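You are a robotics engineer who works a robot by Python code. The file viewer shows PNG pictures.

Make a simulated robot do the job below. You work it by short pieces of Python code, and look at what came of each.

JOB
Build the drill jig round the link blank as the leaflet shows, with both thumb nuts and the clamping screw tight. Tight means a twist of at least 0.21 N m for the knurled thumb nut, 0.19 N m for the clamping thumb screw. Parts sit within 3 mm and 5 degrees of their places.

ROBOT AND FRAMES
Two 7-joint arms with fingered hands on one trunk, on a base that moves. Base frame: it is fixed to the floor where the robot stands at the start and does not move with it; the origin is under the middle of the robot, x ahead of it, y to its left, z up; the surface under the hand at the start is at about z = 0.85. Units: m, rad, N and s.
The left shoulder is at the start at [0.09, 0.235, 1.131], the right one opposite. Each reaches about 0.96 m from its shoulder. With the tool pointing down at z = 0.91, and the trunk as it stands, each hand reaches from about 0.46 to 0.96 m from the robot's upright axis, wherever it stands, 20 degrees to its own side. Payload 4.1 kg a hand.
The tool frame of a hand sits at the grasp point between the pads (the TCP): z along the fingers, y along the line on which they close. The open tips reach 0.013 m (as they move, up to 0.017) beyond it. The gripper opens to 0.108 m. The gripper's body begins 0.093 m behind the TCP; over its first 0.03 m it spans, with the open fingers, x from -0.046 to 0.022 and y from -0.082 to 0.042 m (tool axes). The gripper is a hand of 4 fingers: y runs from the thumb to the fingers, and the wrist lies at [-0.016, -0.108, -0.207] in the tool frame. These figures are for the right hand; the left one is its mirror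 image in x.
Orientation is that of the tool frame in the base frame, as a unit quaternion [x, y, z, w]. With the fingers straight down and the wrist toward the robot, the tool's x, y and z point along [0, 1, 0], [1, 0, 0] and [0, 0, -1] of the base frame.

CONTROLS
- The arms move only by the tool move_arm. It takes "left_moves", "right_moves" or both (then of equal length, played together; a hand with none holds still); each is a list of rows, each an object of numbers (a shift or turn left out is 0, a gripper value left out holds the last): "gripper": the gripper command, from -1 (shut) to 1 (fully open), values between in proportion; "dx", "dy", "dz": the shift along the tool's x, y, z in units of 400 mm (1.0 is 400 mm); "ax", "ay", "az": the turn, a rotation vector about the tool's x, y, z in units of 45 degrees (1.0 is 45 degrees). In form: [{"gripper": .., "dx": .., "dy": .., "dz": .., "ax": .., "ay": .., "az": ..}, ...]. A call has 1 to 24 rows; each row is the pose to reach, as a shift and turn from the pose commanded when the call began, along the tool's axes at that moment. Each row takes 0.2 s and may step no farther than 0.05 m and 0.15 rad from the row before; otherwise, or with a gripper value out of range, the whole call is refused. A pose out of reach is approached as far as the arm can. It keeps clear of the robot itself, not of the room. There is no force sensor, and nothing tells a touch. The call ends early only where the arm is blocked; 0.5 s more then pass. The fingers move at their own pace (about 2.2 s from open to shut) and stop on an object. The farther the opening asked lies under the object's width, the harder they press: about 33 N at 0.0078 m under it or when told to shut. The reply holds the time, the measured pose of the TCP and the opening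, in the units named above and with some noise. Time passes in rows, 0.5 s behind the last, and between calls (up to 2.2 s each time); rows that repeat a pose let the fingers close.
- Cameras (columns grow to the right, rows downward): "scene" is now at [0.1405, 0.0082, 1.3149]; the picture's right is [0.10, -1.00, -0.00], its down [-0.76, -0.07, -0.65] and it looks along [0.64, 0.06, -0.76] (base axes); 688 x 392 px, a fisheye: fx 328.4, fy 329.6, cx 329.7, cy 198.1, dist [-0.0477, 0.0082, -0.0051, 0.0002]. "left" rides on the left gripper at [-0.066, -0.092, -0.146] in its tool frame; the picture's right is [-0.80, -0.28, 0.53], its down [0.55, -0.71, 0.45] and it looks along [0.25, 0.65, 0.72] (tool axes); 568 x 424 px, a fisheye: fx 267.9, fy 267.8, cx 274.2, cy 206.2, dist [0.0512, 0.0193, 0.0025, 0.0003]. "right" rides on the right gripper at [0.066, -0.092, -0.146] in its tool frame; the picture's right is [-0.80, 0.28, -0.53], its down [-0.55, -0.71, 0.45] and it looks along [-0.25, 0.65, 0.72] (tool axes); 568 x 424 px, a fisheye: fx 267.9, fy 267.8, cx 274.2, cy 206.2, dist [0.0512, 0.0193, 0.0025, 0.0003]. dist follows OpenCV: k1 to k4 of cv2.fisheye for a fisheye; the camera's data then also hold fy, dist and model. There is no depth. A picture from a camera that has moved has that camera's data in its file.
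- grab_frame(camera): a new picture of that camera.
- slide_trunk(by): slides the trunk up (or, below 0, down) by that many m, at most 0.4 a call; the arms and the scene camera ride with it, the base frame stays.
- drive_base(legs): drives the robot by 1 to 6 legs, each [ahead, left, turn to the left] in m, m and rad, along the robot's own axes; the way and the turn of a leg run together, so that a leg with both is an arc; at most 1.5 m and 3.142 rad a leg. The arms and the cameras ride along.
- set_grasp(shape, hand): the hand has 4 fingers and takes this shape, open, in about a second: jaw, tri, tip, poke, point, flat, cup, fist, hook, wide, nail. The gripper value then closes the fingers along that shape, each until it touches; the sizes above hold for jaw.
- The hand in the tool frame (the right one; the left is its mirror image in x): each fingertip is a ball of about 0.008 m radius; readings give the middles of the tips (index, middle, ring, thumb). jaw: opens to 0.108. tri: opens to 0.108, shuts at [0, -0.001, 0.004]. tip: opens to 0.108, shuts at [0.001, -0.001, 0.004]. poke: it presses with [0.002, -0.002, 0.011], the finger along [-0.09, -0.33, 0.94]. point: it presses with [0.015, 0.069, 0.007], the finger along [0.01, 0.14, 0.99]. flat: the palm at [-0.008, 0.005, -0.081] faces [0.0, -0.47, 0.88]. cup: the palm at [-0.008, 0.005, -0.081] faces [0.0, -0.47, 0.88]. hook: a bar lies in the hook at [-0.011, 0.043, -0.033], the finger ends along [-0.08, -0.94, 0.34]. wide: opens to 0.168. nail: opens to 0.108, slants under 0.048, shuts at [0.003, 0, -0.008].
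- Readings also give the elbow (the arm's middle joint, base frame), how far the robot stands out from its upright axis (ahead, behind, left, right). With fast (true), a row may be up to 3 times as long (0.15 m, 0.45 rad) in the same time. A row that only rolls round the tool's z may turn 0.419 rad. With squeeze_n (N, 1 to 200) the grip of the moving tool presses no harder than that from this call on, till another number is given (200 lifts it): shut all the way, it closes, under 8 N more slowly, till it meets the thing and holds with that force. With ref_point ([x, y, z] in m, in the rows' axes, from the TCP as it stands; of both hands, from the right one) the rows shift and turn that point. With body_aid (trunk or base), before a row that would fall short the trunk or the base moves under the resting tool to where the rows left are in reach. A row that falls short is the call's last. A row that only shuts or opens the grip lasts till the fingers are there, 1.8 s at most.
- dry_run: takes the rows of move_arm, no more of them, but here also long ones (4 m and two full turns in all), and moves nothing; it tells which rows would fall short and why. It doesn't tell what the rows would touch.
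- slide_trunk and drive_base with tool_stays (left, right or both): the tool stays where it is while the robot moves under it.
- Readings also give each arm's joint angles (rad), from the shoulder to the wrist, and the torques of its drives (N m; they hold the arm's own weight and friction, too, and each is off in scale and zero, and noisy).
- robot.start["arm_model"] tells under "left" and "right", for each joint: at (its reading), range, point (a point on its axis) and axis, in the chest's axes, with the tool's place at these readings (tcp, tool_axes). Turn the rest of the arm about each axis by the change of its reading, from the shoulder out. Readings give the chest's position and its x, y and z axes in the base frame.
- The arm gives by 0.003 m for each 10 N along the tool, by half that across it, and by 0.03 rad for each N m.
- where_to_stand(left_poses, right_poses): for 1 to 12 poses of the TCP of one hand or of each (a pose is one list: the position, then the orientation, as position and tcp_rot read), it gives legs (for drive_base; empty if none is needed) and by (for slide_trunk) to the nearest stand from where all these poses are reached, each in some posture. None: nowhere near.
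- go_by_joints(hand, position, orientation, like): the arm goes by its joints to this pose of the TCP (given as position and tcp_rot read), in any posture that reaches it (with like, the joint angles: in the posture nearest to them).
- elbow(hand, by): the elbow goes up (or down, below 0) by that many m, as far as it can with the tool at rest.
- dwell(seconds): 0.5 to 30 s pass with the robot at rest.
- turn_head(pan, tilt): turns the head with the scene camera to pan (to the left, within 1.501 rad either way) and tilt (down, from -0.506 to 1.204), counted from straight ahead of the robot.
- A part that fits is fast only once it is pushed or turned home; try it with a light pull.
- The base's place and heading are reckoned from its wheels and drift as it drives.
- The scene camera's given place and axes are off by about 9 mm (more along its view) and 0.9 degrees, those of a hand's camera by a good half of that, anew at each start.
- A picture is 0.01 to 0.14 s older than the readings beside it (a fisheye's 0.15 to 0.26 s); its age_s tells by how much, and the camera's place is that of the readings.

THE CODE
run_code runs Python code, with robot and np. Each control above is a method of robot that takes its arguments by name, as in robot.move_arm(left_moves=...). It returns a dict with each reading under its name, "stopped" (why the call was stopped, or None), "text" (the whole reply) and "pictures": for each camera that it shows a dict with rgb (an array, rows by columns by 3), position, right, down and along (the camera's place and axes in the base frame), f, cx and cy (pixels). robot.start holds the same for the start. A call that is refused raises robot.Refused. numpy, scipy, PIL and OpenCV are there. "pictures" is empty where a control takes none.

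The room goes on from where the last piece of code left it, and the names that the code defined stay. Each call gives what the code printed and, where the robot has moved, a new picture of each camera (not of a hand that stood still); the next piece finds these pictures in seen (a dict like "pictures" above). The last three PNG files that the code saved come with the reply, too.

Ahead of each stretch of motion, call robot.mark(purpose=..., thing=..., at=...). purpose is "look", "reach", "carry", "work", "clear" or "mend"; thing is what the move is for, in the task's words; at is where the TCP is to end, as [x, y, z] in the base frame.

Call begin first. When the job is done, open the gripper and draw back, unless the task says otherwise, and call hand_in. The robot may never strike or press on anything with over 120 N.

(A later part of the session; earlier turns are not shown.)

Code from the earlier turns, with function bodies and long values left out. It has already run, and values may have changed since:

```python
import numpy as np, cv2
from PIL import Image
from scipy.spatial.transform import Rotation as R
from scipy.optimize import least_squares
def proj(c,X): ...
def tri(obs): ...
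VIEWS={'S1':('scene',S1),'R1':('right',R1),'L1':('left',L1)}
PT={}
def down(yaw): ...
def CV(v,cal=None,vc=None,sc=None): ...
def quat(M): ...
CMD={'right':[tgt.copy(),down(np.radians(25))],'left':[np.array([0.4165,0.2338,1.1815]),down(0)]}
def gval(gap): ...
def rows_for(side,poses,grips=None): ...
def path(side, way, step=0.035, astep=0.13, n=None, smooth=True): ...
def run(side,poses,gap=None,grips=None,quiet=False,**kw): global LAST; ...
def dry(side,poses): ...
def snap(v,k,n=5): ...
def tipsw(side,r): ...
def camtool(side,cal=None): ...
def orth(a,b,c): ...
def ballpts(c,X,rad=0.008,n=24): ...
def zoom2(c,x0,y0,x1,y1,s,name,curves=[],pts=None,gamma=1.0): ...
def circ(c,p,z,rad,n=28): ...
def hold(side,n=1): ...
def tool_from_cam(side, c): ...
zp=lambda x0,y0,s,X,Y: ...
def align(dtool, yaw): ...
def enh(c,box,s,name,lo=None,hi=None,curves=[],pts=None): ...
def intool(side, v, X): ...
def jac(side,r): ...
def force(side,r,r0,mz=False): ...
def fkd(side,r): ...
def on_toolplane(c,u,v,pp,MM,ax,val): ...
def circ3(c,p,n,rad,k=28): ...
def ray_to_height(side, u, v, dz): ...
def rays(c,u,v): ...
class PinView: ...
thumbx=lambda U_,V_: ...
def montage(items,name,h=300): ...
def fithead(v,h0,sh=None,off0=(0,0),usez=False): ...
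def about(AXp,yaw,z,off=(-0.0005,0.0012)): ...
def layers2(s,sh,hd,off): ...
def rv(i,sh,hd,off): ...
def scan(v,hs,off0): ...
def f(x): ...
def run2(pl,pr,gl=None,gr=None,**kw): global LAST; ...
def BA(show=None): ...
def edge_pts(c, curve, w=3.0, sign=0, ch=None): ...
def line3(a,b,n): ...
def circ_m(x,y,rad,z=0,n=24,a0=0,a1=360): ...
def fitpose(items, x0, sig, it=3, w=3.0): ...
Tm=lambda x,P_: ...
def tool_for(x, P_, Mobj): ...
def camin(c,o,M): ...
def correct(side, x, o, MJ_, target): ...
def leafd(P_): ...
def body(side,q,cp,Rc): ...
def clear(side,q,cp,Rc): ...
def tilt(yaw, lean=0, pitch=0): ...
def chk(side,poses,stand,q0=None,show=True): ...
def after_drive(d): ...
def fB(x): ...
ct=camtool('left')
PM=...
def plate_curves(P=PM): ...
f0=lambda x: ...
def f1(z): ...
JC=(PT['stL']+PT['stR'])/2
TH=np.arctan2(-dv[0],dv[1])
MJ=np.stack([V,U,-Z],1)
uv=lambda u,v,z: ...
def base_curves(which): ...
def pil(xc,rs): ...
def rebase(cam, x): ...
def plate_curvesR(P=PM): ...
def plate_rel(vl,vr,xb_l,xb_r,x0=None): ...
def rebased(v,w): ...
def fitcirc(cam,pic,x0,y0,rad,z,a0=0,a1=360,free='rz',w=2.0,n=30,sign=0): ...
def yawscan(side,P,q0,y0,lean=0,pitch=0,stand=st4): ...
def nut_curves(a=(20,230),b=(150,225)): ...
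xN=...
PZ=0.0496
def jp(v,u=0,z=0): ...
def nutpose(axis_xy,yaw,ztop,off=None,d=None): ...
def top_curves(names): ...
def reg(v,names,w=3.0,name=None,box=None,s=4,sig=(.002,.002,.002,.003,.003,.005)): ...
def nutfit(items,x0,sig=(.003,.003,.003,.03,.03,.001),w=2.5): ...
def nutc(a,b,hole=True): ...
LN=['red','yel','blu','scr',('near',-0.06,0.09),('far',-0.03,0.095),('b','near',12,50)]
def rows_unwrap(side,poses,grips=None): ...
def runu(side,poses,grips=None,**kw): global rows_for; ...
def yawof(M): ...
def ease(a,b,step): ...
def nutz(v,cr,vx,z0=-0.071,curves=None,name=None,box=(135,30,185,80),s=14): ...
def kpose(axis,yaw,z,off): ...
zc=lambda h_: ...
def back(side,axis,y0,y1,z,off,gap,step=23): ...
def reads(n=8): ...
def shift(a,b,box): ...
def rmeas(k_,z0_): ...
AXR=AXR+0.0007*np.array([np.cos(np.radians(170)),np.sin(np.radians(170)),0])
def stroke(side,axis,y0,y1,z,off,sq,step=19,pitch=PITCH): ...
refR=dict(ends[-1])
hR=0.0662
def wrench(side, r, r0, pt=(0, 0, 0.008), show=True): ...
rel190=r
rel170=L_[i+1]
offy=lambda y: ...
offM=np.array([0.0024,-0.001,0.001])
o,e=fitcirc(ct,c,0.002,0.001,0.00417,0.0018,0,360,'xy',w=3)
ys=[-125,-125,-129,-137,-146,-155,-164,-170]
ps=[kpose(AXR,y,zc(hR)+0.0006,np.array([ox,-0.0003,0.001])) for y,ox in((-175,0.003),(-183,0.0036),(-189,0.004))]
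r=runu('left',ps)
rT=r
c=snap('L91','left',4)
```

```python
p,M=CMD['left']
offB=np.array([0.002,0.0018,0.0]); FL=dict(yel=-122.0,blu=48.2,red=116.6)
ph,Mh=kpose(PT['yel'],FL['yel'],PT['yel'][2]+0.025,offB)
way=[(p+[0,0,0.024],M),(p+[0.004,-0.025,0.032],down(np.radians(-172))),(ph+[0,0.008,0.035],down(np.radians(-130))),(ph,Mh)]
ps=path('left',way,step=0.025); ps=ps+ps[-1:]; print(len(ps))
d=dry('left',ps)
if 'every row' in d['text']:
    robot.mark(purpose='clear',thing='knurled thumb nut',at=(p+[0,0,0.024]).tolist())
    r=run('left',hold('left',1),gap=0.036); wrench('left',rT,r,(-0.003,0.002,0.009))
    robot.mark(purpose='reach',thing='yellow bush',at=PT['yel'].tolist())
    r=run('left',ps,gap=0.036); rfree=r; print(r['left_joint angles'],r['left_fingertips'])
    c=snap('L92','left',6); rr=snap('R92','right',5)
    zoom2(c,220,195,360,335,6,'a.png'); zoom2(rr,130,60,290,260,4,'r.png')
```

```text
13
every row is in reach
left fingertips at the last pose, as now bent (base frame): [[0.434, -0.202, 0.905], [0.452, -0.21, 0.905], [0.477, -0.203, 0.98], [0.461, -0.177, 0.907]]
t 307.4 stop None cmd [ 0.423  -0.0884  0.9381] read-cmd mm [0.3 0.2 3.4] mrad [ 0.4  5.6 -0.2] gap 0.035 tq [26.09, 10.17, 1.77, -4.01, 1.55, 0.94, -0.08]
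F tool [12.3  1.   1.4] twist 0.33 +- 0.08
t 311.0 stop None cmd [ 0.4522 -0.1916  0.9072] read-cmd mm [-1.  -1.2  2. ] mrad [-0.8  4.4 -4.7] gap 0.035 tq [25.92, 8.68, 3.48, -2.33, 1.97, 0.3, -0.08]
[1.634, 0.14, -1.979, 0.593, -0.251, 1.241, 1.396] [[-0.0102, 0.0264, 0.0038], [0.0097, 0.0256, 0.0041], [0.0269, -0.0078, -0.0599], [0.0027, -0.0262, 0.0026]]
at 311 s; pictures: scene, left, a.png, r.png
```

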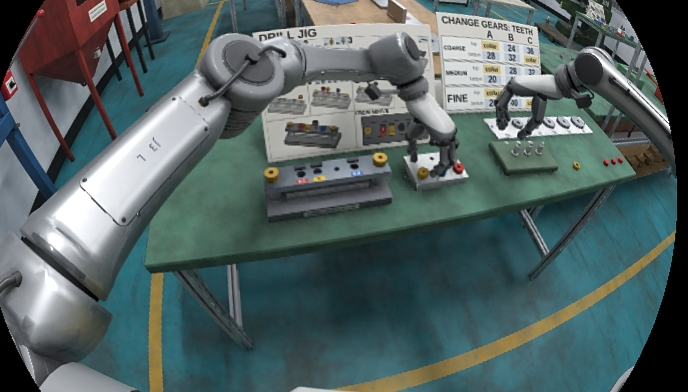

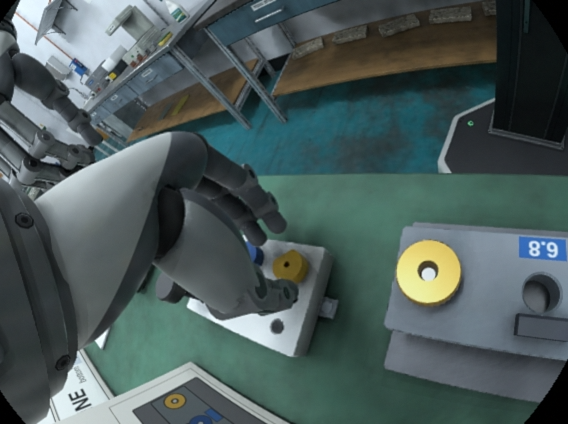

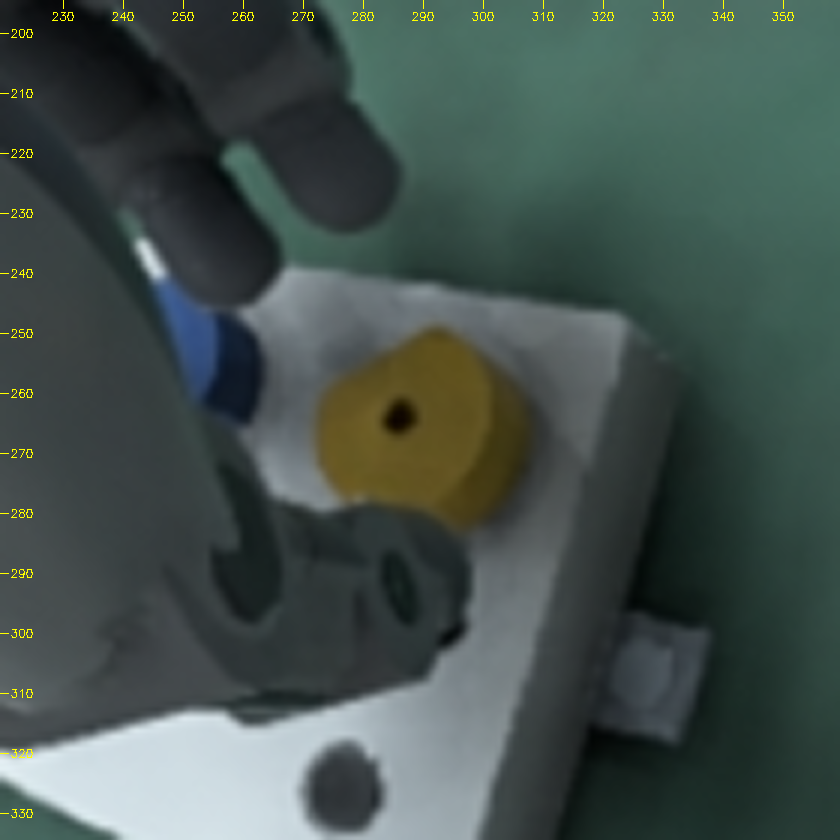

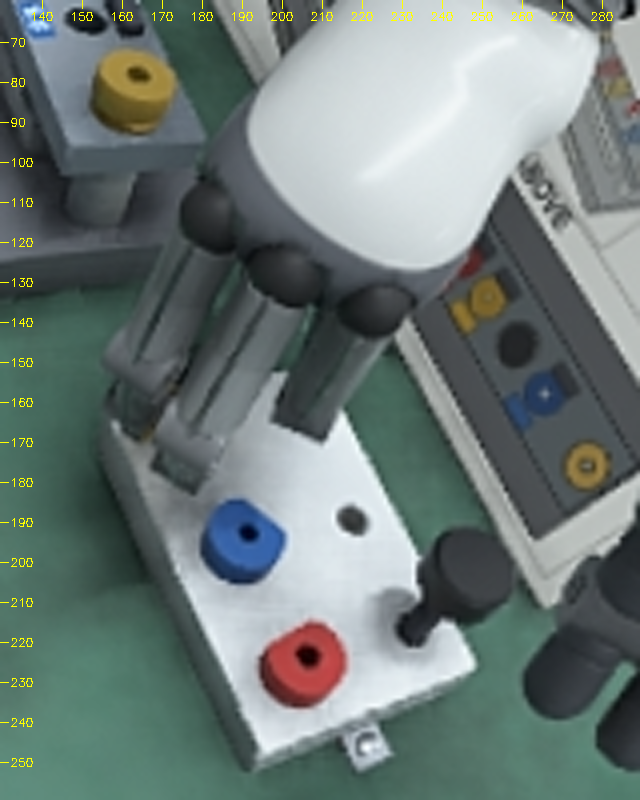

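```python
BR_,BF=0.0129,0.0097; BORE=dict(yel=0.0025,blu=0.0034,red=0.00425); a_f=np.degrees(np.arcsin(BF/BR_)); hf=np.sqrt(BR_**2-BF**2)
def chroma(pic,col):
    I=pic['rgb'].astype(np.float32); w={'yel':(0.9,0.6,-1.5),'blu':(-1.2,-0.3,1.5),'red':(1.5,-0.9,-0.6)}[col]
    g=np.clip(I@np.array(w,np.float32)+60,0,255); d=dict(pic); d['rgb']=np.repeat(g[...,None],3,2); return d
def bush_curves(col,arcs=((135,225),(330,405)),bottom=None,flat=True,bore=True):
    cu=[circ_m(0,0,BR_,0,int((b-a)/7)+2,a,b) for a,b in arcs]
    if flat: cu.append(line3([-hf+0.0012,BF,0],[hf-0.0012,BF,0],16))
    if bore: cu.append(circ_m(0,0,BORE[col],0,14))
    if bottom: cu.append(circ_m(0,0,BR_,0.0135,int((bottom[1]-bottom[0])/7)+2,*bottom))
    return cu
h=intool('left','L92',PT['yel']); print(h)
cu=bush_curves('yel',bottom=(150,230)); pc=chroma(VIEWS['L92'][1],'yel')
xB,sd,rms=fitpose([(ct,pc,cu)],np.r_[h,0,0,0],np.array([.003,.003,.0002,.003,.003,.1]),w=3,it=4); print(np.round(xB*1000,1),np.round(sd*1000,1),rms)
zoom2(VIEWS['L92'][1],255,235,325,300,12,'a.png',curves=[proj(ct,Tm(xB,c_)) for c_ in cu])
print('blue in tool',intool('left','L92',PT['blu'])-h+xB[:3])
```

```text
[0.0028 0.0024 0.0261]
[ 1.8  3.3 26.5  0.1  0.7 22.9] [ 0.2  0.4  0.6  3.   3.1 23.2] 0.6374862158996771
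blue in tool [0.0359 0.0325 0.0265]
at 311 s; pictures: a.png
```

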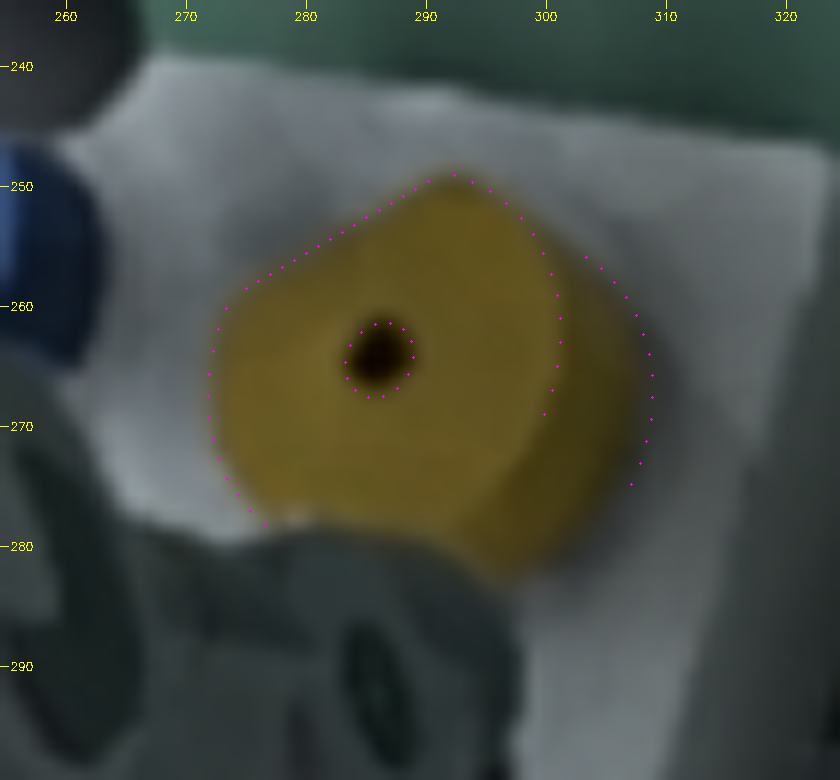

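```python
p,M=CMD['left']; p=p+M@[0.0,0.0018,0.0237]
r=run('left',path('left',[(p+[0,0,0.015],M),(p,M)],step=0.01),gap=0.033); F1=force('left',r,rfree); print(F1)
r=run('left',hold('left',2),gap=0.016,squeeze_n=12); print(force('left',r,rfree),r['left_fingertips'])
c=snap('L93','left',4); zoom2(c,240,215,330,305,9,'a.png',curves=[proj(ct,Tm(np.r_[0.002,0.0018,0.0026,0,0,0],c_)) for c_ in cu])
```

```text
t 312.2 stop None cmd [ 0.4512 -0.1932  0.8835] read-cmd mm [-0.4 -0.8  1.5] mrad [ 0.6  1.9 -4.7] gap 0.0325 tq [25.44, 8.31, 2.84, -2.21, 1.73, 0.19, -0.08]
[-0.2  0.   1.5]
t 313.7 stop None cmd [ 0.4512 -0.1932  0.8835] read-cmd mm [-0.2 -0.7  1.1] mrad [ 0.6  1.9 -4.7] gap 0.0213 tq [25.84, 8.25, 3.96, -2.05, 2.11, 0.32, -0.07]
[ 0.4  0.7 -0. ] [[-0.0087, 0.0176, 0.0038], [0.0092, 0.0171, 0.0044], [0.0268, -0.0075, -0.067], [-0.0002, -0.0172, 0.0033]]
at 314 s; pictures: scene, left, a.png
```

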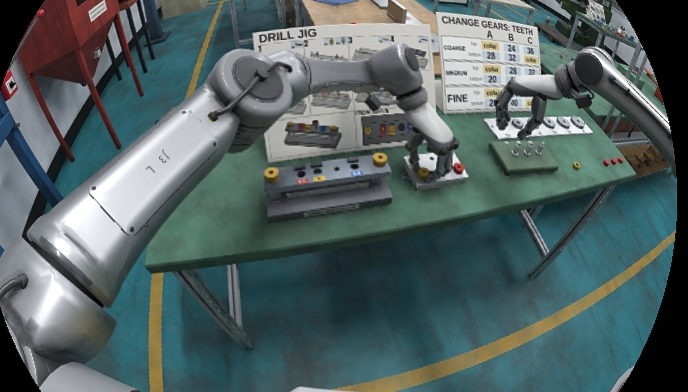

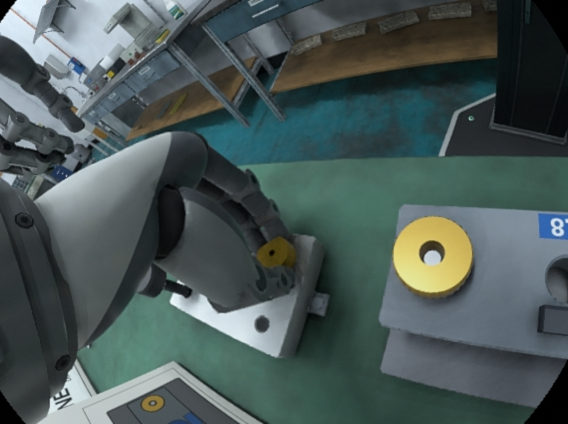

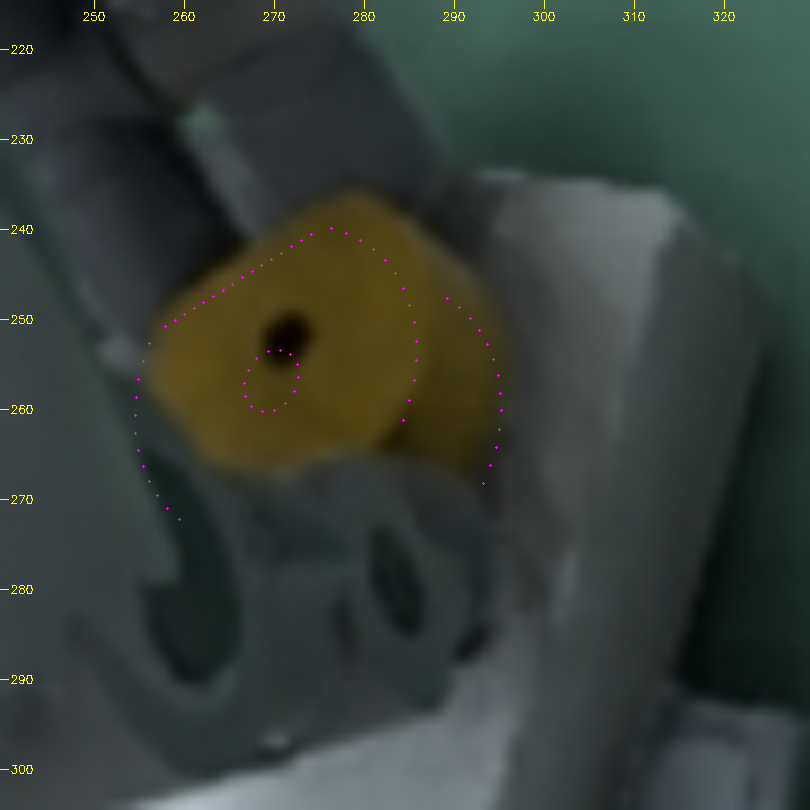

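```python
robot.mark(purpose='carry',thing='yellow bush',at=jp(PM['yel'],0,0.07).tolist())
p,M=CMD['left']
r=run('left',[(p+[0,0,h_],M) for h_ in(0.003,0.009,0.017,0.028,0.042,0.056,0.064,0.064)]); print(force('left',r,rfree),r['left_fingertips'])
c=snap('L94','left',6); rr=snap('R94','right',5); s=snap('S94','scene',6)
cu=bush_curves('yel',arcs=((135,215),(350,405)),bottom=(150,215)); pc=chroma(c,'yel')
xB,sd,rms=fitpose([(ct,pc,cu)],np.r_[0,0.0045,0.0025,0,0,0],np.array([.003,.003,.001,.1,.1,.1]),w=3,it=4); print(np.round(xB*1000,1),np.round(sd*1000,1),rms)
zoom2(c,240,215,330,305,9,'a.png',curves=[proj(ct,Tm(xB,c_)) for c_ in cu]); zoom2(s,390,110,480,200,9,'s.png'); zoom2(rr,140,80,260,200,7,'r.png')
```

```text
t 315.8 stop None cmd [ 0.4512 -0.1932  0.9475] read-cmd mm [-0.7 -0.1  2.5] mrad [ 0.6  1.9 -4.7] gap 0.022 tq [26.12, 9.29, 3.94, -2.62, 2.09, 0.31, -0.06]
[-0.2 -0.3 -1.1] [[-0.0087, 0.0176, 0.0038], [0.0092, 0.0171, 0.0044], [0.0271, -0.0052, -0.0711], [0.0004, -0.0164, 0.0016]]
[  1.    7.3   8.2 -38.6  85.2 -51.9] [ 0.5  0.8  1.2 34.7 15.  30.1] 0.5488778104148869
at 316 s; pictures: scene, left, a.png, s.png, r.png
```

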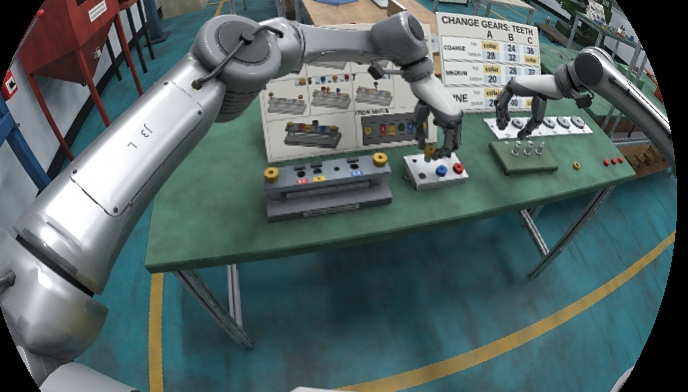

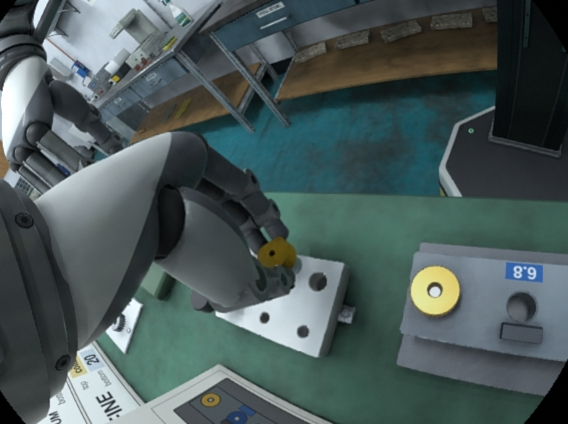

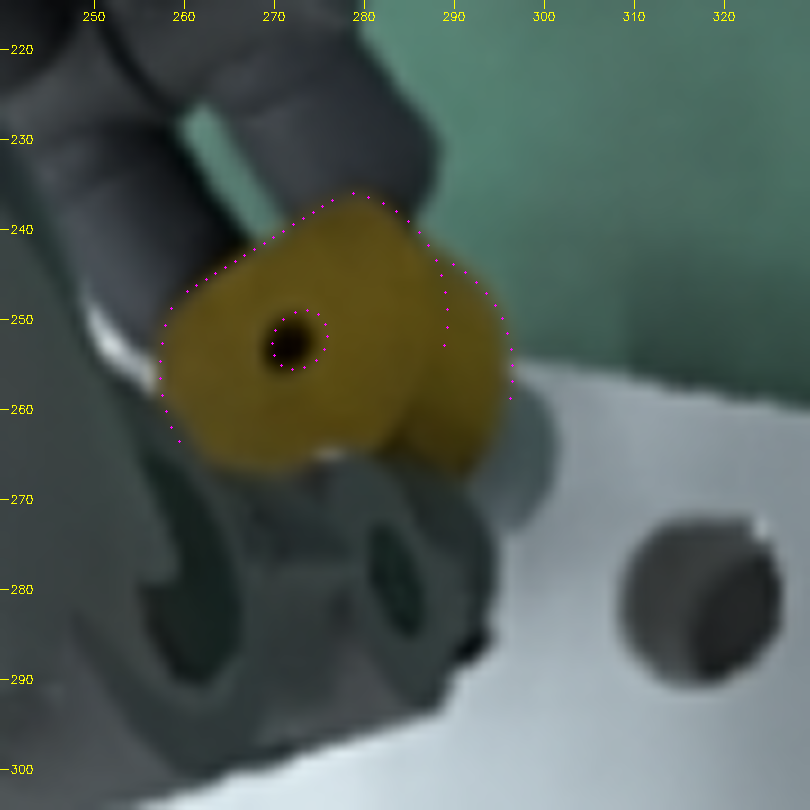

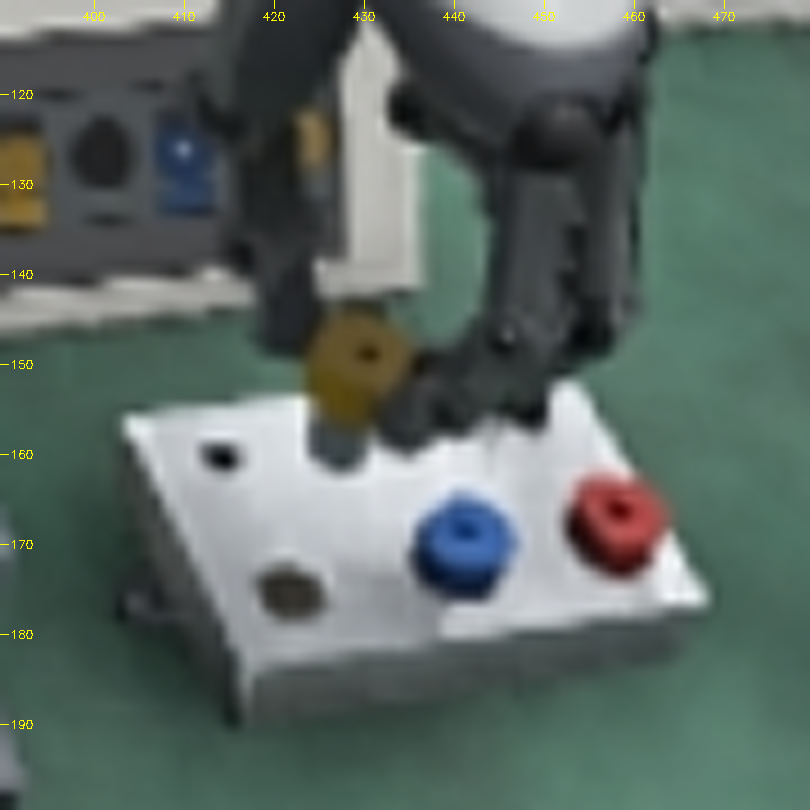

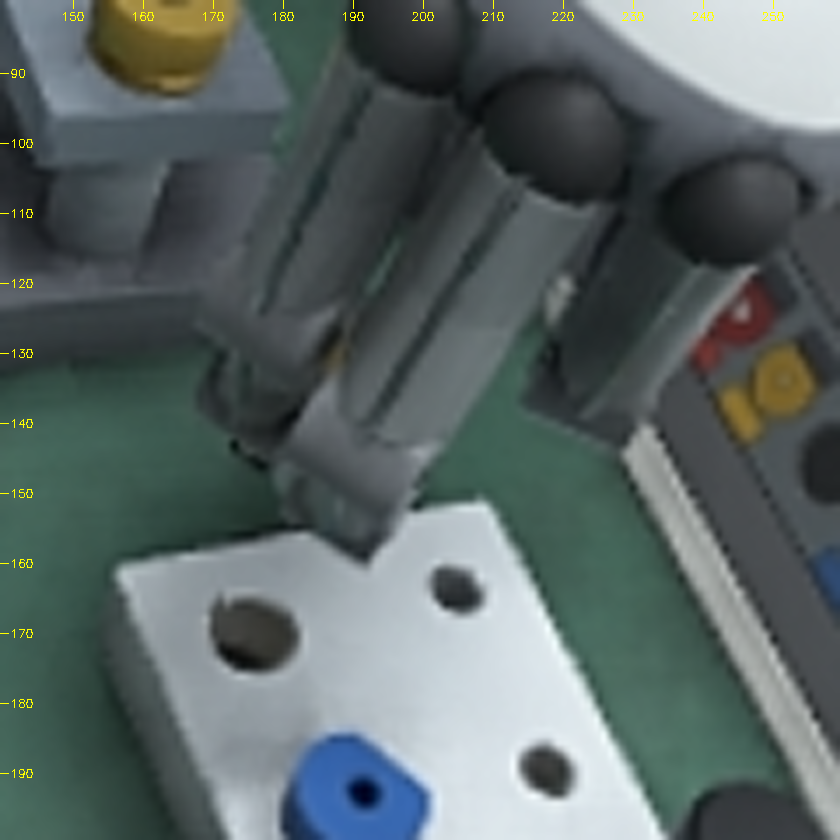

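```python
def toolcam(side,v_hand,v):
    # camera of view v expressed in the tool frame of the hand, through the hand camera's view
    ch=CV(v_hand); t=camtool(side); A=np.stack([t['right'],t['down'],t['along']],1); B=np.stack([ch['right'],ch['down'],ch['along']],1); Q=B@A.T
    return camin(CV(v),ch['position']-Q@t['position'],Q)
cs=toolcam('left','L94','S94')
X,res=tri([(ct,*zp(240,215,9,287,345)),(cs,*zp(390,110,9,369,354))]); print('top',X,res)
def silh(cam,pts_px,rad,X0,dirn):
    # centre of a circle of radius rad (normal dirn) whose outline passes through these pixels; depth along the axis given by X0
    pass
# outline points of the shank's lower end
PL=np.array([zp(240,215,9,*q) for q in[(535,390),(553,425),(557,460),(546,497),(525,522)]]); PS=np.array([zp(390,110,9,*q) for q in[(310,445),(320,462),(342,473),(362,464),(367,440)]])
def dist_to(cam,P_,curve):
    cu_=proj(cam,curve); return np.array([np.min(np.linalg.norm(cu_-q,axis=1)) for q in P_])
def fS(z):
    xx=np.r_[X,z[0],z[1],0]; cu_=Tm(xx,circ_m(0,0,0.0078,z[2],720))
    return np.r_[dist_to(ct,PL,cu_)/0.4,dist_to(cs,PS,cu_)/0.3]
best=min([least_squares(fS,[0,0,L_],x_scale=[0.05,0.05,0.001]) for L_ in(0.024,0.027,0.03)],key=lambda s_:s_.cost); print(best.x,best.cost)
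xx=np.r_[X,best.x[:2],0]; BL=best.x[2]
cuF=bush_curves('yel',arcs=((130,410),))+[circ_m(0,0,0.0078,BL,24),circ_m(0,0,BR_,0.013,24)]
zoom2(c,240,215,330,305,9,'a.png',curves=[proj(ct,Tm(xx,c_)) for c_ in cuF]); zoom2(s,410,130,450,170,20,'s.png',curves=[proj(cs,Tm(xx,c_)) for c_ in cuF])
```

```text
top [0.0001 0.004  0.0022] [array([-0.8, -0.2]), array([-0.2,  0.2])]
[ 0.0643 -0.0309  0.0291] 12.687580171671637
at 316 s; pictures: a.png, s.png
```

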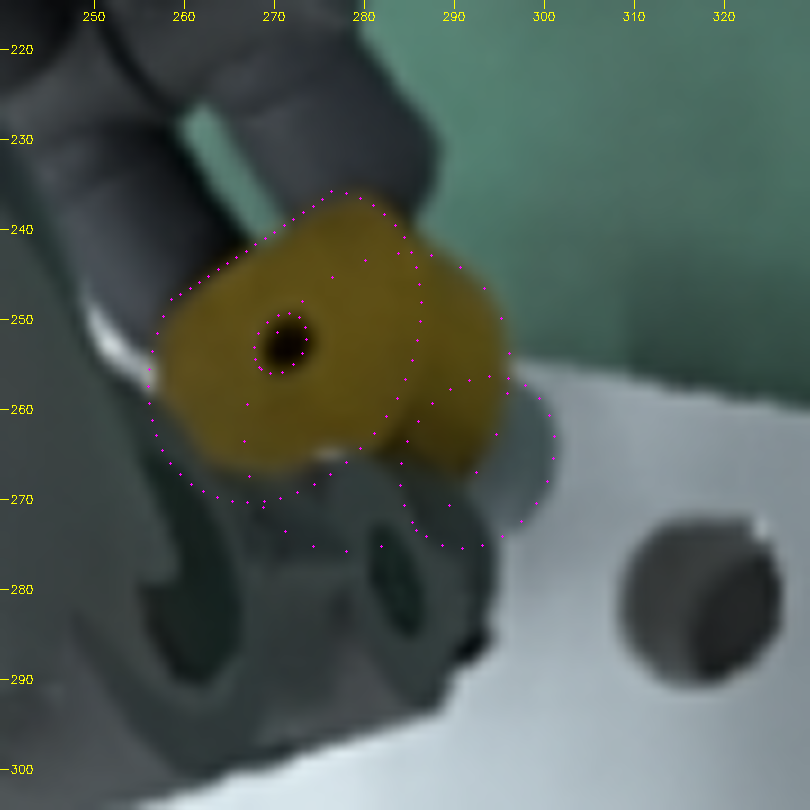

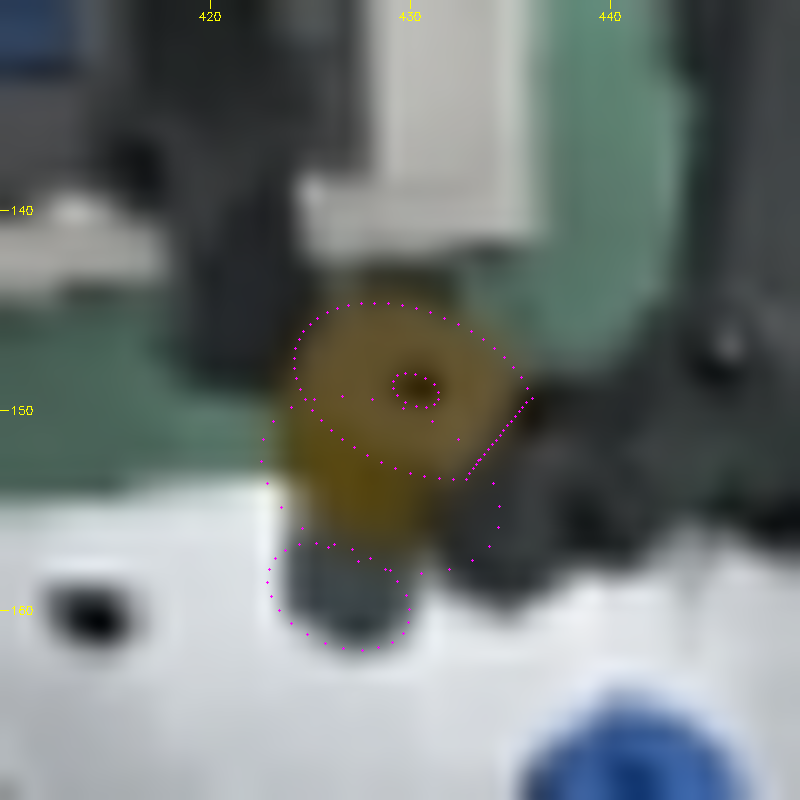

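```python
def objpose(P_,yaw,xobj):
    # tool pose that holds the thing (pose xobj in the tool frame) upright with its +y at heading yaw and its origin at P_
    return tool_for(xobj,np.array(P_),down(np.radians(yaw)))
xY=np.array([0.0001,0.004,0.0022,0.03,-0.015,0.0]); YAWJ=np.degrees(TH)
ph,Mh=objpose(jp(PM['yel'],0,PZ+0.009+0.0295-0.002),YAWJ,xY)
p,M=CMD['left']
way=[(p+[-0.005,0.012,0.032],down(np.radians(-108))),(np.array([0.405,-0.05,0.984]),down(np.radians(-25))),(ph+[0,-0.005,0.014],tilt(10)),(ph,Mh)]
ps=path('left',way,step=0.03,astep=0.2); ps=ps+ps[-1:]; print(len(ps))
d=dry('left',ps)
if 'every row' in d['text']:
    r=run('left',ps,fast=True); rfree=r; print(r['left_joint angles'],r['left_fingertips'])
    c=snap('L95','left',6); rr=snap('R95','right',6); s=snap('S95','scene',6)
    zoom2(c,200,170,400,340,5,'a.png'); zoom2(rr,100,0,190,90,10,'r.png')
```

```text
15
every row is in reach
left fingertips at the last pose, as now bent (base frame): [[0.403, 0.019, 0.959], [0.397, 0.035, 0.959], [0.369, 0.044, 1.034], [0.368, 0.017, 0.96]]
t 320.0 stop None cmd [0.3836 0.0223 0.9605] read-cmd mm [-0.6 -0.6  4.1] mrad [ 5.8  2.9 -4.2] gap 0.0197 tq [18.44, 7.25, 2.03, -1.18, -0.21, -0.68, -0.01]
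[2.271, 0.541, -2.389, 2.239, 1.012, -0.89, 2.573] [[-0.0093, 0.0171, 0.0037], [0.0092, 0.0171, 0.0044], [0.0271, -0.0052, -0.0711], [-0.0006, -0.0163, 0.0033]]
at 320 s; pictures: scene, left, a.png, r.png
```

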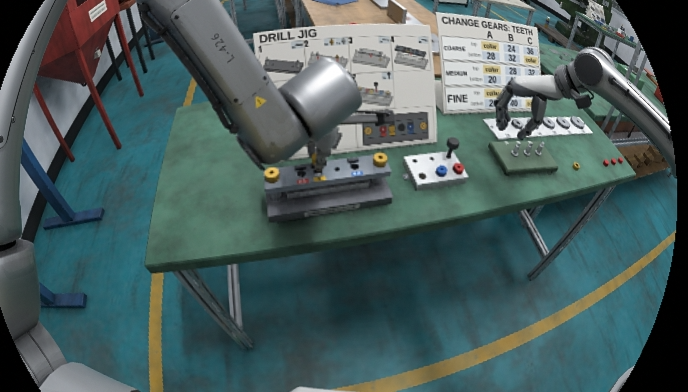

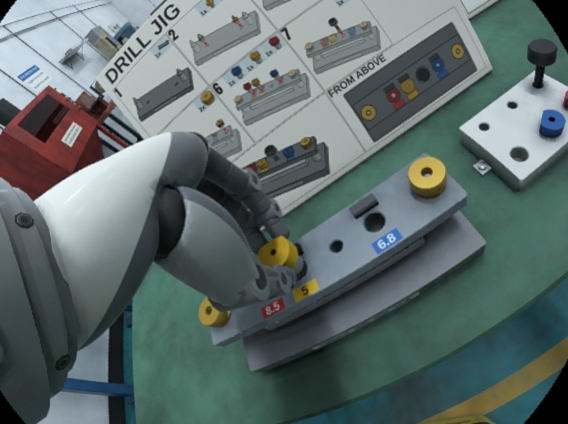

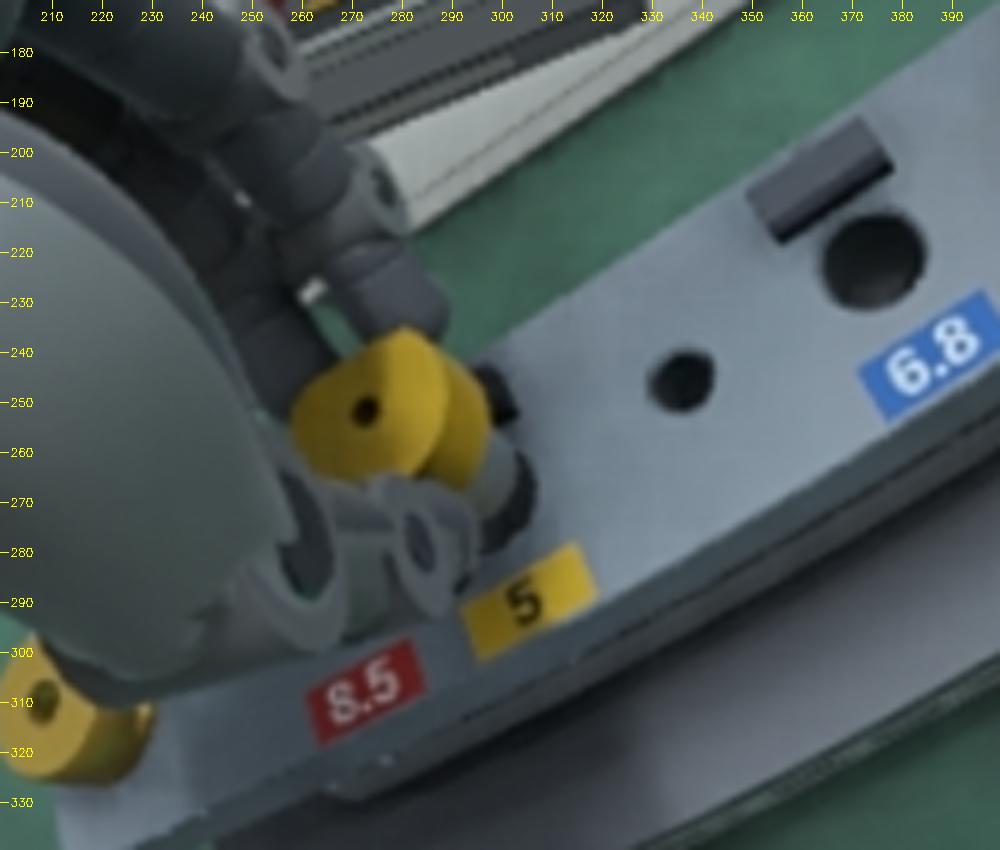

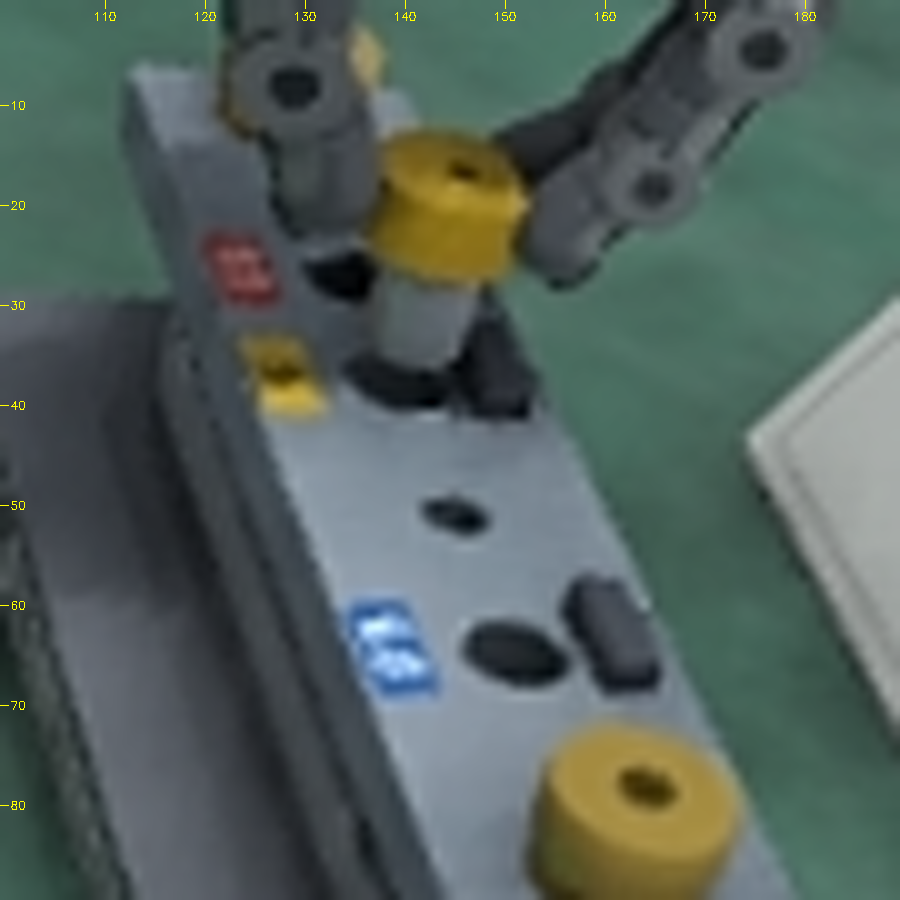

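```python
LN3=['blu','scr',('near',-0.115,0.11),('far',-0.09,0.005),('right',-0.02,0.02),('b','near',0,50),('b','right',0,9),('b','left',0,8)]
RN4=['blu','scr',('near',-0.115,0.11),('far',-0.075,0.005),('right',-0.02,0.02),('b','near',0,50),('b','right',0,24),('b','far',0,5),('b','left',0,7)]
cl=reg('L95',LN3); cr=reg('R95',RN4)
X,res=tri([(cl,*zp(200,170,5,367,410)),(cr,*zp(100,0,10,463,172))]); print('top',X,res)
BD=dict(H=0.013,L=0.029,rs=0.0076,rb=0.007)
def side_line(ang,rad,z0,z1,n=8): a=np.radians(ang); return line3([rad*np.cos(a),rad*np.sin(a),z0],[rad*np.cos(a),rad*np.sin(a),z1],n)
def itemsY(D,vl,vr,cl,cr,col='yel'):
    pl_,pr_=VIEWS[vl][1],VIEWS[vr][1]
    return [(cl,chroma(pl_,col),bush_curves(col,arcs=((355,405),),bore=False)+[circ_m(0,0,BR_,D['H'],10,150,205)]),
            (cl,pl_,[circ_m(0,0,BR_,0,14,135,230),circ_m(0,0,BORE[col],0,14),circ_m(0,0,D['rb'],D['L'],10,170,245)]),
            (cr,chroma(pr_,col),[circ_m(0,0,BR_,0,12,-40,40),circ_m(0,0,BR_,D['H'],14,140,270)]),
            (cr,pr_,[circ_m(0,0,BORE[col],0,12),circ_m(0,0,D['rb'],D['L'],10,140,260),side_line(290,D['rs'],0.018,0.025),side_line(110,D['rs'],0.02,0.026)])]
def fitshape(mk,x0,D,keys,sig,it=3,w=2.0):
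    D=dict(D); x=np.array(x0,float)
    for i in range(it):
        data=[]
        for cam,pic,curves in mk(D):
            for cu_ in curves:
                q,n,m,ok=edge_pts(pic,proj(cam,Tm(x,cu_)),w if i<it-1 else 1.2); data.append((q,n,ok&(m>1.5)))
        def f(z):
            E=dict(D); E.update(zip(keys,z[6:])); out=[]; j=0
            for cam,pic,curves in mk0(E):
                for cu_ in curves:
                    q,n,ok=data[j]; j+=1; out.append(((proj(cam,Tm(z[:6],cu_))-q)*n).sum(1)[ok]/0.4)
            return np.concatenate(out+[(z[:6]-x0)/sig,(z[6:]-np.array([BD0[k_] for k_ in keys]))/0.001])
        mk0=mk; BD0=dict(BD)
        s_=least_squares(f,np.r_[x,[D[k_] for k_ in keys]],loss='soft_l1',x_scale=0.001); x=s_.x[:6]; D.update(zip(keys,s_.x[6:]))
    sd=np.sqrt(np.diag(np.linalg.inv(s_.jac.T@s_.jac)))
    print('pose',np.round(x*1000,1),'sd',np.round(sd[:6]*1000,1),{k_:round(D[k_]*1000,1) for k_ in keys},'rms',round(np.sqrt(np.mean(s_.fun**2))*0.4,2)); return x,D
_chroma=chroma; _cc={}
def chroma(pic,col):
    key=(id(pic['rgb']),col)
    if key not in _cc: _cc[key]=_chroma(pic,col)
    return _cc[key]
mk=lambda D:itemsY(D,'L95','R95',cl,cr)
xb_,BD1=fitshape(mk,np.r_[X,0,0,0],BD,['H','L','rs'],np.array([.001,.001,.001,.1,.1,.1]))
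its=mk(BD1); print('tip',np.round(Tm(xb_,np.array([0,0,BD1['L']]))*1000,1))
zoom2(VIEWS['L95'][1],245,220,325,300,11,'a.png',curves=[proj(cl,Tm(xb_,c_)) for i_ in its[:2] for c_ in i_[2]]+[proj(cl,circ_m(PM['yel'],0,PM['rB'],-PZ,30))])
zoom2(VIEWS['R95'][1],120,0,170,50,18,'r.png',curves=[proj(cr,Tm(xb_,c_)) for i_ in its[2:] for c_ in i_[2]]+[proj(cr,circ_m(PM['yel'],0,PM['rB'],-PZ,30))])
```

```text
L95 reg [ 1.2  0.  -0.5  2.1  2.   4.3] 0.37
R95 reg [-2.5 -1.5 -0.2  1.   4.1  0.9] 0.28
top [ 0.0144 -0.0009 -0.0905] [array([-0. , -0.1]), array([-0.,  0.])]
pose [ 14.8  -0.9 -89.8  13.8   0.3  40.5] sd [ 0.1  0.2  0.2  8.7  6.8 25.1] {'H': np.float64(11.3), 'L': np.float64(30.5), 'rs': np.float64(8.2)} rms 0.34
tip [ 14.8  -1.3 -59.3]
at 320 s; pictures: a.png, r.png
```

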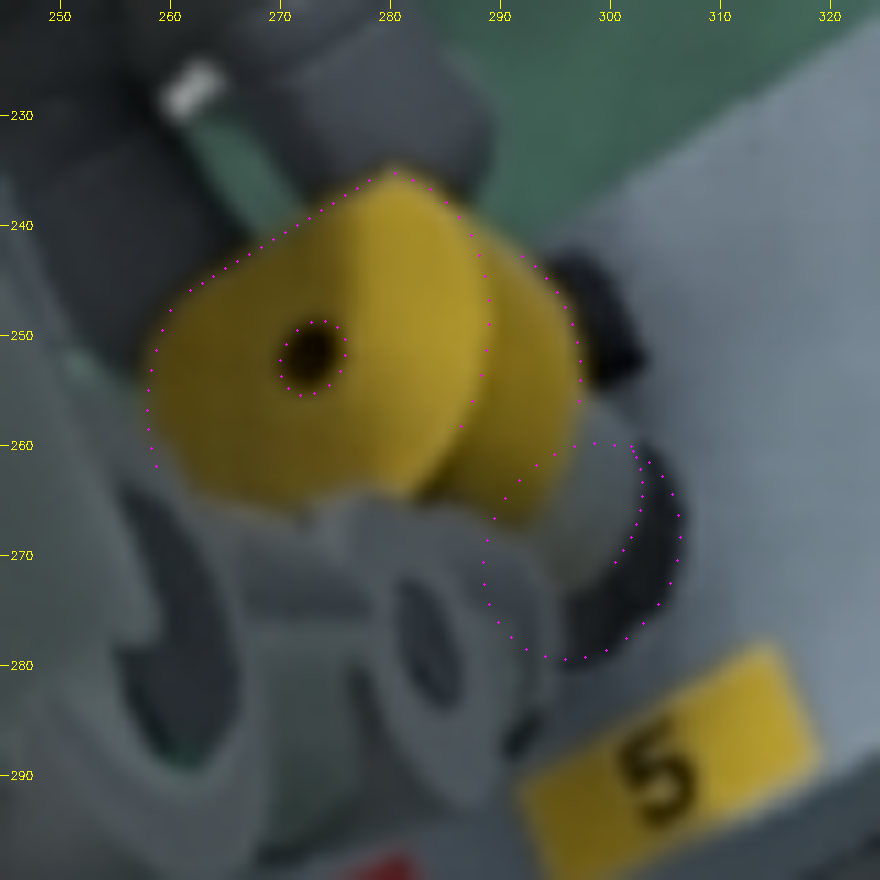

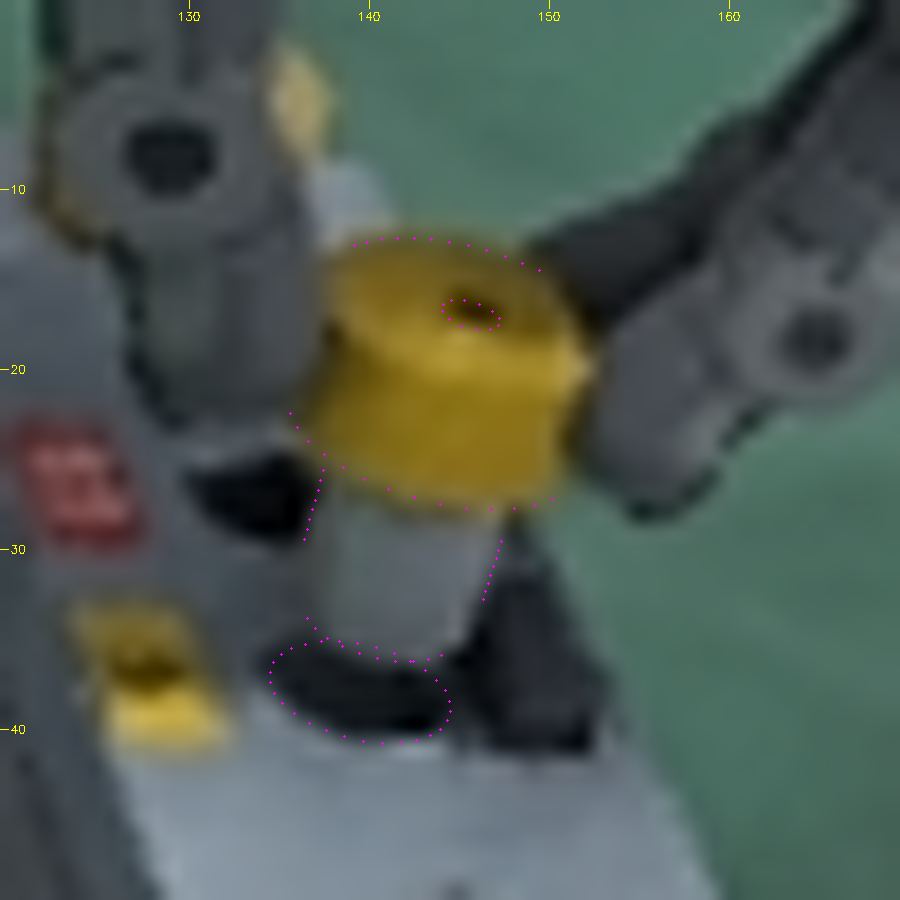

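```python
def jview(cam,pic,v0,v1,u0,u1,z,res=0.00005,name=None,curves=[]):
    vs=np.arange(v1,v0,-res); us=np.arange(u1,u0,-res); Uu,Vv=np.meshgrid(us,vs,indexing='ij')
    uvp=proj(cam,np.stack([Vv,Uu,np.full_like(Vv,z)],-1)).astype(np.float32); a=cv2.remap(pic['rgb'],uvp[...,0],uvp[...,1],cv2.INTER_CUBIC)
    for cu_ in curves:
        for q in cu_: cv2.circle(a,(int(round((v1-q[0])/res)),int(round((u1-q[1])/res))),1,(255,0,255),-1)
    if name: Image.fromarray(a).save(name)
    return a
def flat_angle(cam,pic,x,col,m=0.002):
    pc=chroma(pic,col); Ln=Tm(x,line3([-hf+m,BF,0],[hf-m,BF,0],25)); q,n,mm,ok=edge_pts(pc,proj(cam,Ln),1.5)
    d=rays(cam,q[:,0],q[:,1]); nz=R.from_rotvec(x[3:]).apply([0,0,1.]); P_=cam['position']+d*(((x[:3]-cam['position'])@nz)/(d@nz))[:,None]
    co=np.polyfit(P_[ok,0],P_[ok,1],1); return np.degrees(np.arctan(co[0])),np.std(np.polyval(co,P_[ok,0])-P_[ok,1])*1000
print('flat',flat_angle(cl,VIEWS['L95'][1],xb_,'yel'),flat_angle(cl,VIEWS['L95'][1],xb_,'yel',0.001))
jview(cl,VIEWS['L95'][1],-0.003,0.033,-0.016,0.017,xb_[2],name='a.png',curves=[line3([0,xb_[1]+BF,0],[0.03,xb_[1]+BF,0],30),circ_m(xb_[0],xb_[1],BR_,0,40)])
# stop block of the blue hole
c61=reg('L61',LN); c89=reg('L89',['red','yel','blu','scr',('near',-0.08,0.06),('b','far',14,40)])
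A=jview(c61,VIEWS['L61'][1],0.0,0.07,-0.012,0.028,-PZ,res=0.00008,curves=[line3([0,0.010,0],[0.07,0.010,0],36),line3([0,0.018,0],[0.07,0.018,0],36)])
B=jview(c89,VIEWS['L89'][1],0.0,0.07,-0.012,0.028,-PZ,res=0.00008,curves=[line3([0,0.010,0],[0.07,0.010,0],36),line3([0,0.018,0],[0.07,0.018,0],36)])
Image.fromarray(np.vstack([A,B])).save('b.png'); print(c61['position'],c89['position'])
```

```text
flat (np.float64(1.4706071028302519), np.float64(0.32718582011164044)) (np.float64(2.6225229412880284), np.float64(0.3145017488882792))
L61 reg [ 1.9 -0.2  0.1  6.3 11.4  4.2] 0.47
L89 reg [ -1.3  -2.5   4.2  -5.1 -71.7  -8.8] 1.1
[ 0.004  -0.0608 -0.2263] [-0.0076  0.0354 -0.2172]
at 320 s; pictures: a.png, b.png
```

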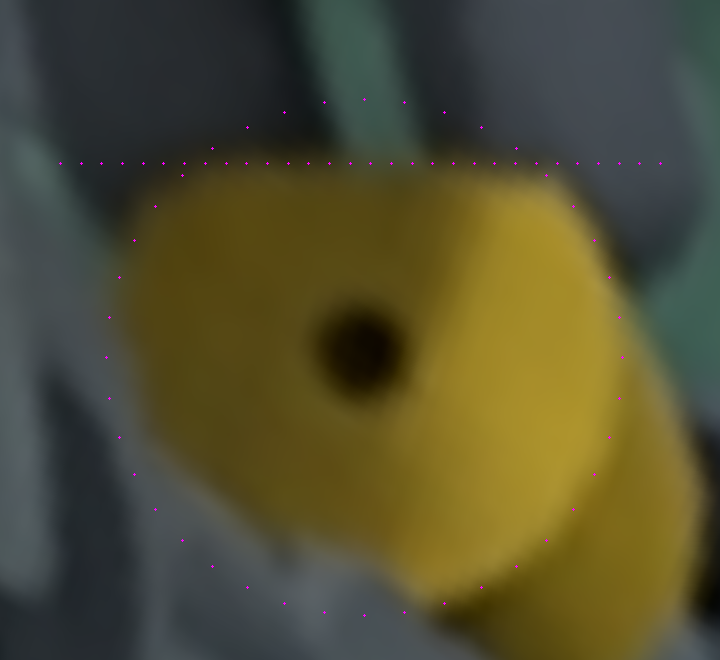

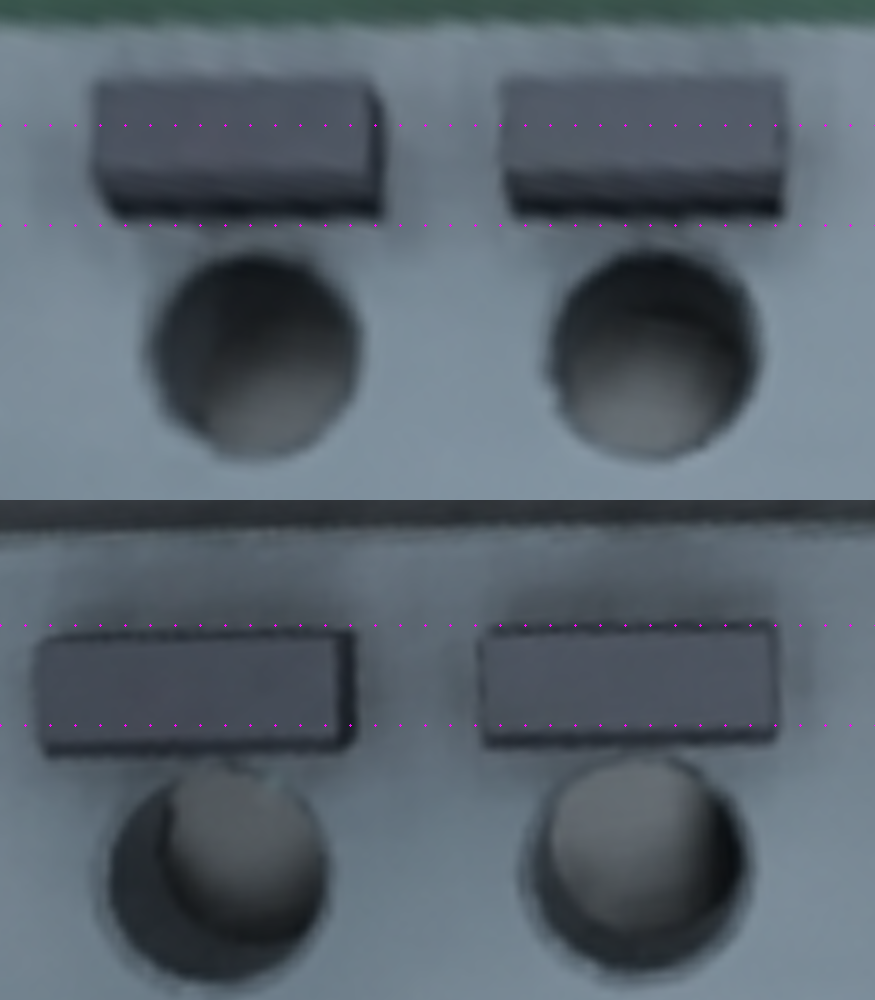

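```python
xm=xb_.copy(); xm[5]=np.radians(2.0)
pA,MA=correct('left',xm,JC,MJ,np.array([PM['yel'],0,-0.086,0,0,0]))
r=run('left',[(pA+[0,0,0.001],MA),(pA-[0,0,0.002],MA),(pA-[0,0,0.006],MA),(pA-[0,0,0.0095],MA),(pA-[0,0,0.0095],MA)])
print(force('left',r,rfree))
c=snap('L96','left',5); rr=snap('R96','right',5)
cl=reg('L96',LN3); cr=reg('R96',RN4)
def itemsTop(D,vl,vr,cl,cr,col='yel'):
    its=itemsY(D,vl,vr,cl,cr,col); return [its[0],(cl,its[1][1],its[1][2][:2]),its[2],(cr,its[3][1],its[3][2][:1])]
BD.update(BD1); mk=lambda D:itemsTop(D,'L96','R96',cl,cr)
xb_,_=fitshape(mk,np.r_[PM['yel'],0,-0.0768,0,0,0],BD,[],np.array([.002,.002,.002,.05,.05,.1]),w=2.5)
its=mk(BD)
zoom2(VIEWS['L96'][1],245,220,325,300,11,'a.png',curves=[proj(cl,Tm(xb_,c_)) for i_ in its[:2] for c_ in i_[2]])
zoom2(VIEWS['R96'][1],120,0,170,50,18,'r.png',curves=[proj(cr,Tm(xb_,c_)) for i_ in its[2:] for c_ in i_[2]])
```

```text
t 321.5 stop None cmd [0.3835 0.0254 0.9471] read-cmd mm [-1.1 -1.8  2.1] mrad [5.3 0.7 0.8] gap 0.0198 tq [18.9, 7.93, 2.65, -1.03, -0.26, -0.74, -0.11]
[ 1.4 -0.3 -2.2]
L96 reg [ 0.2 -0.2 -0.6  2.2  1.6  3.4] 0.36
R96 reg [-2.2 -1.8 -0.2  2.2  4.   0.8] 0.26
pose [ 18.1  -0.7 -74.7   9.1  -4.5  24.9] sd [ 0.1  0.2  0.2 14.7 10.4 24.2] {} rms 0.32
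at 322 s; pictures: scene, left, a.png, r.png
```

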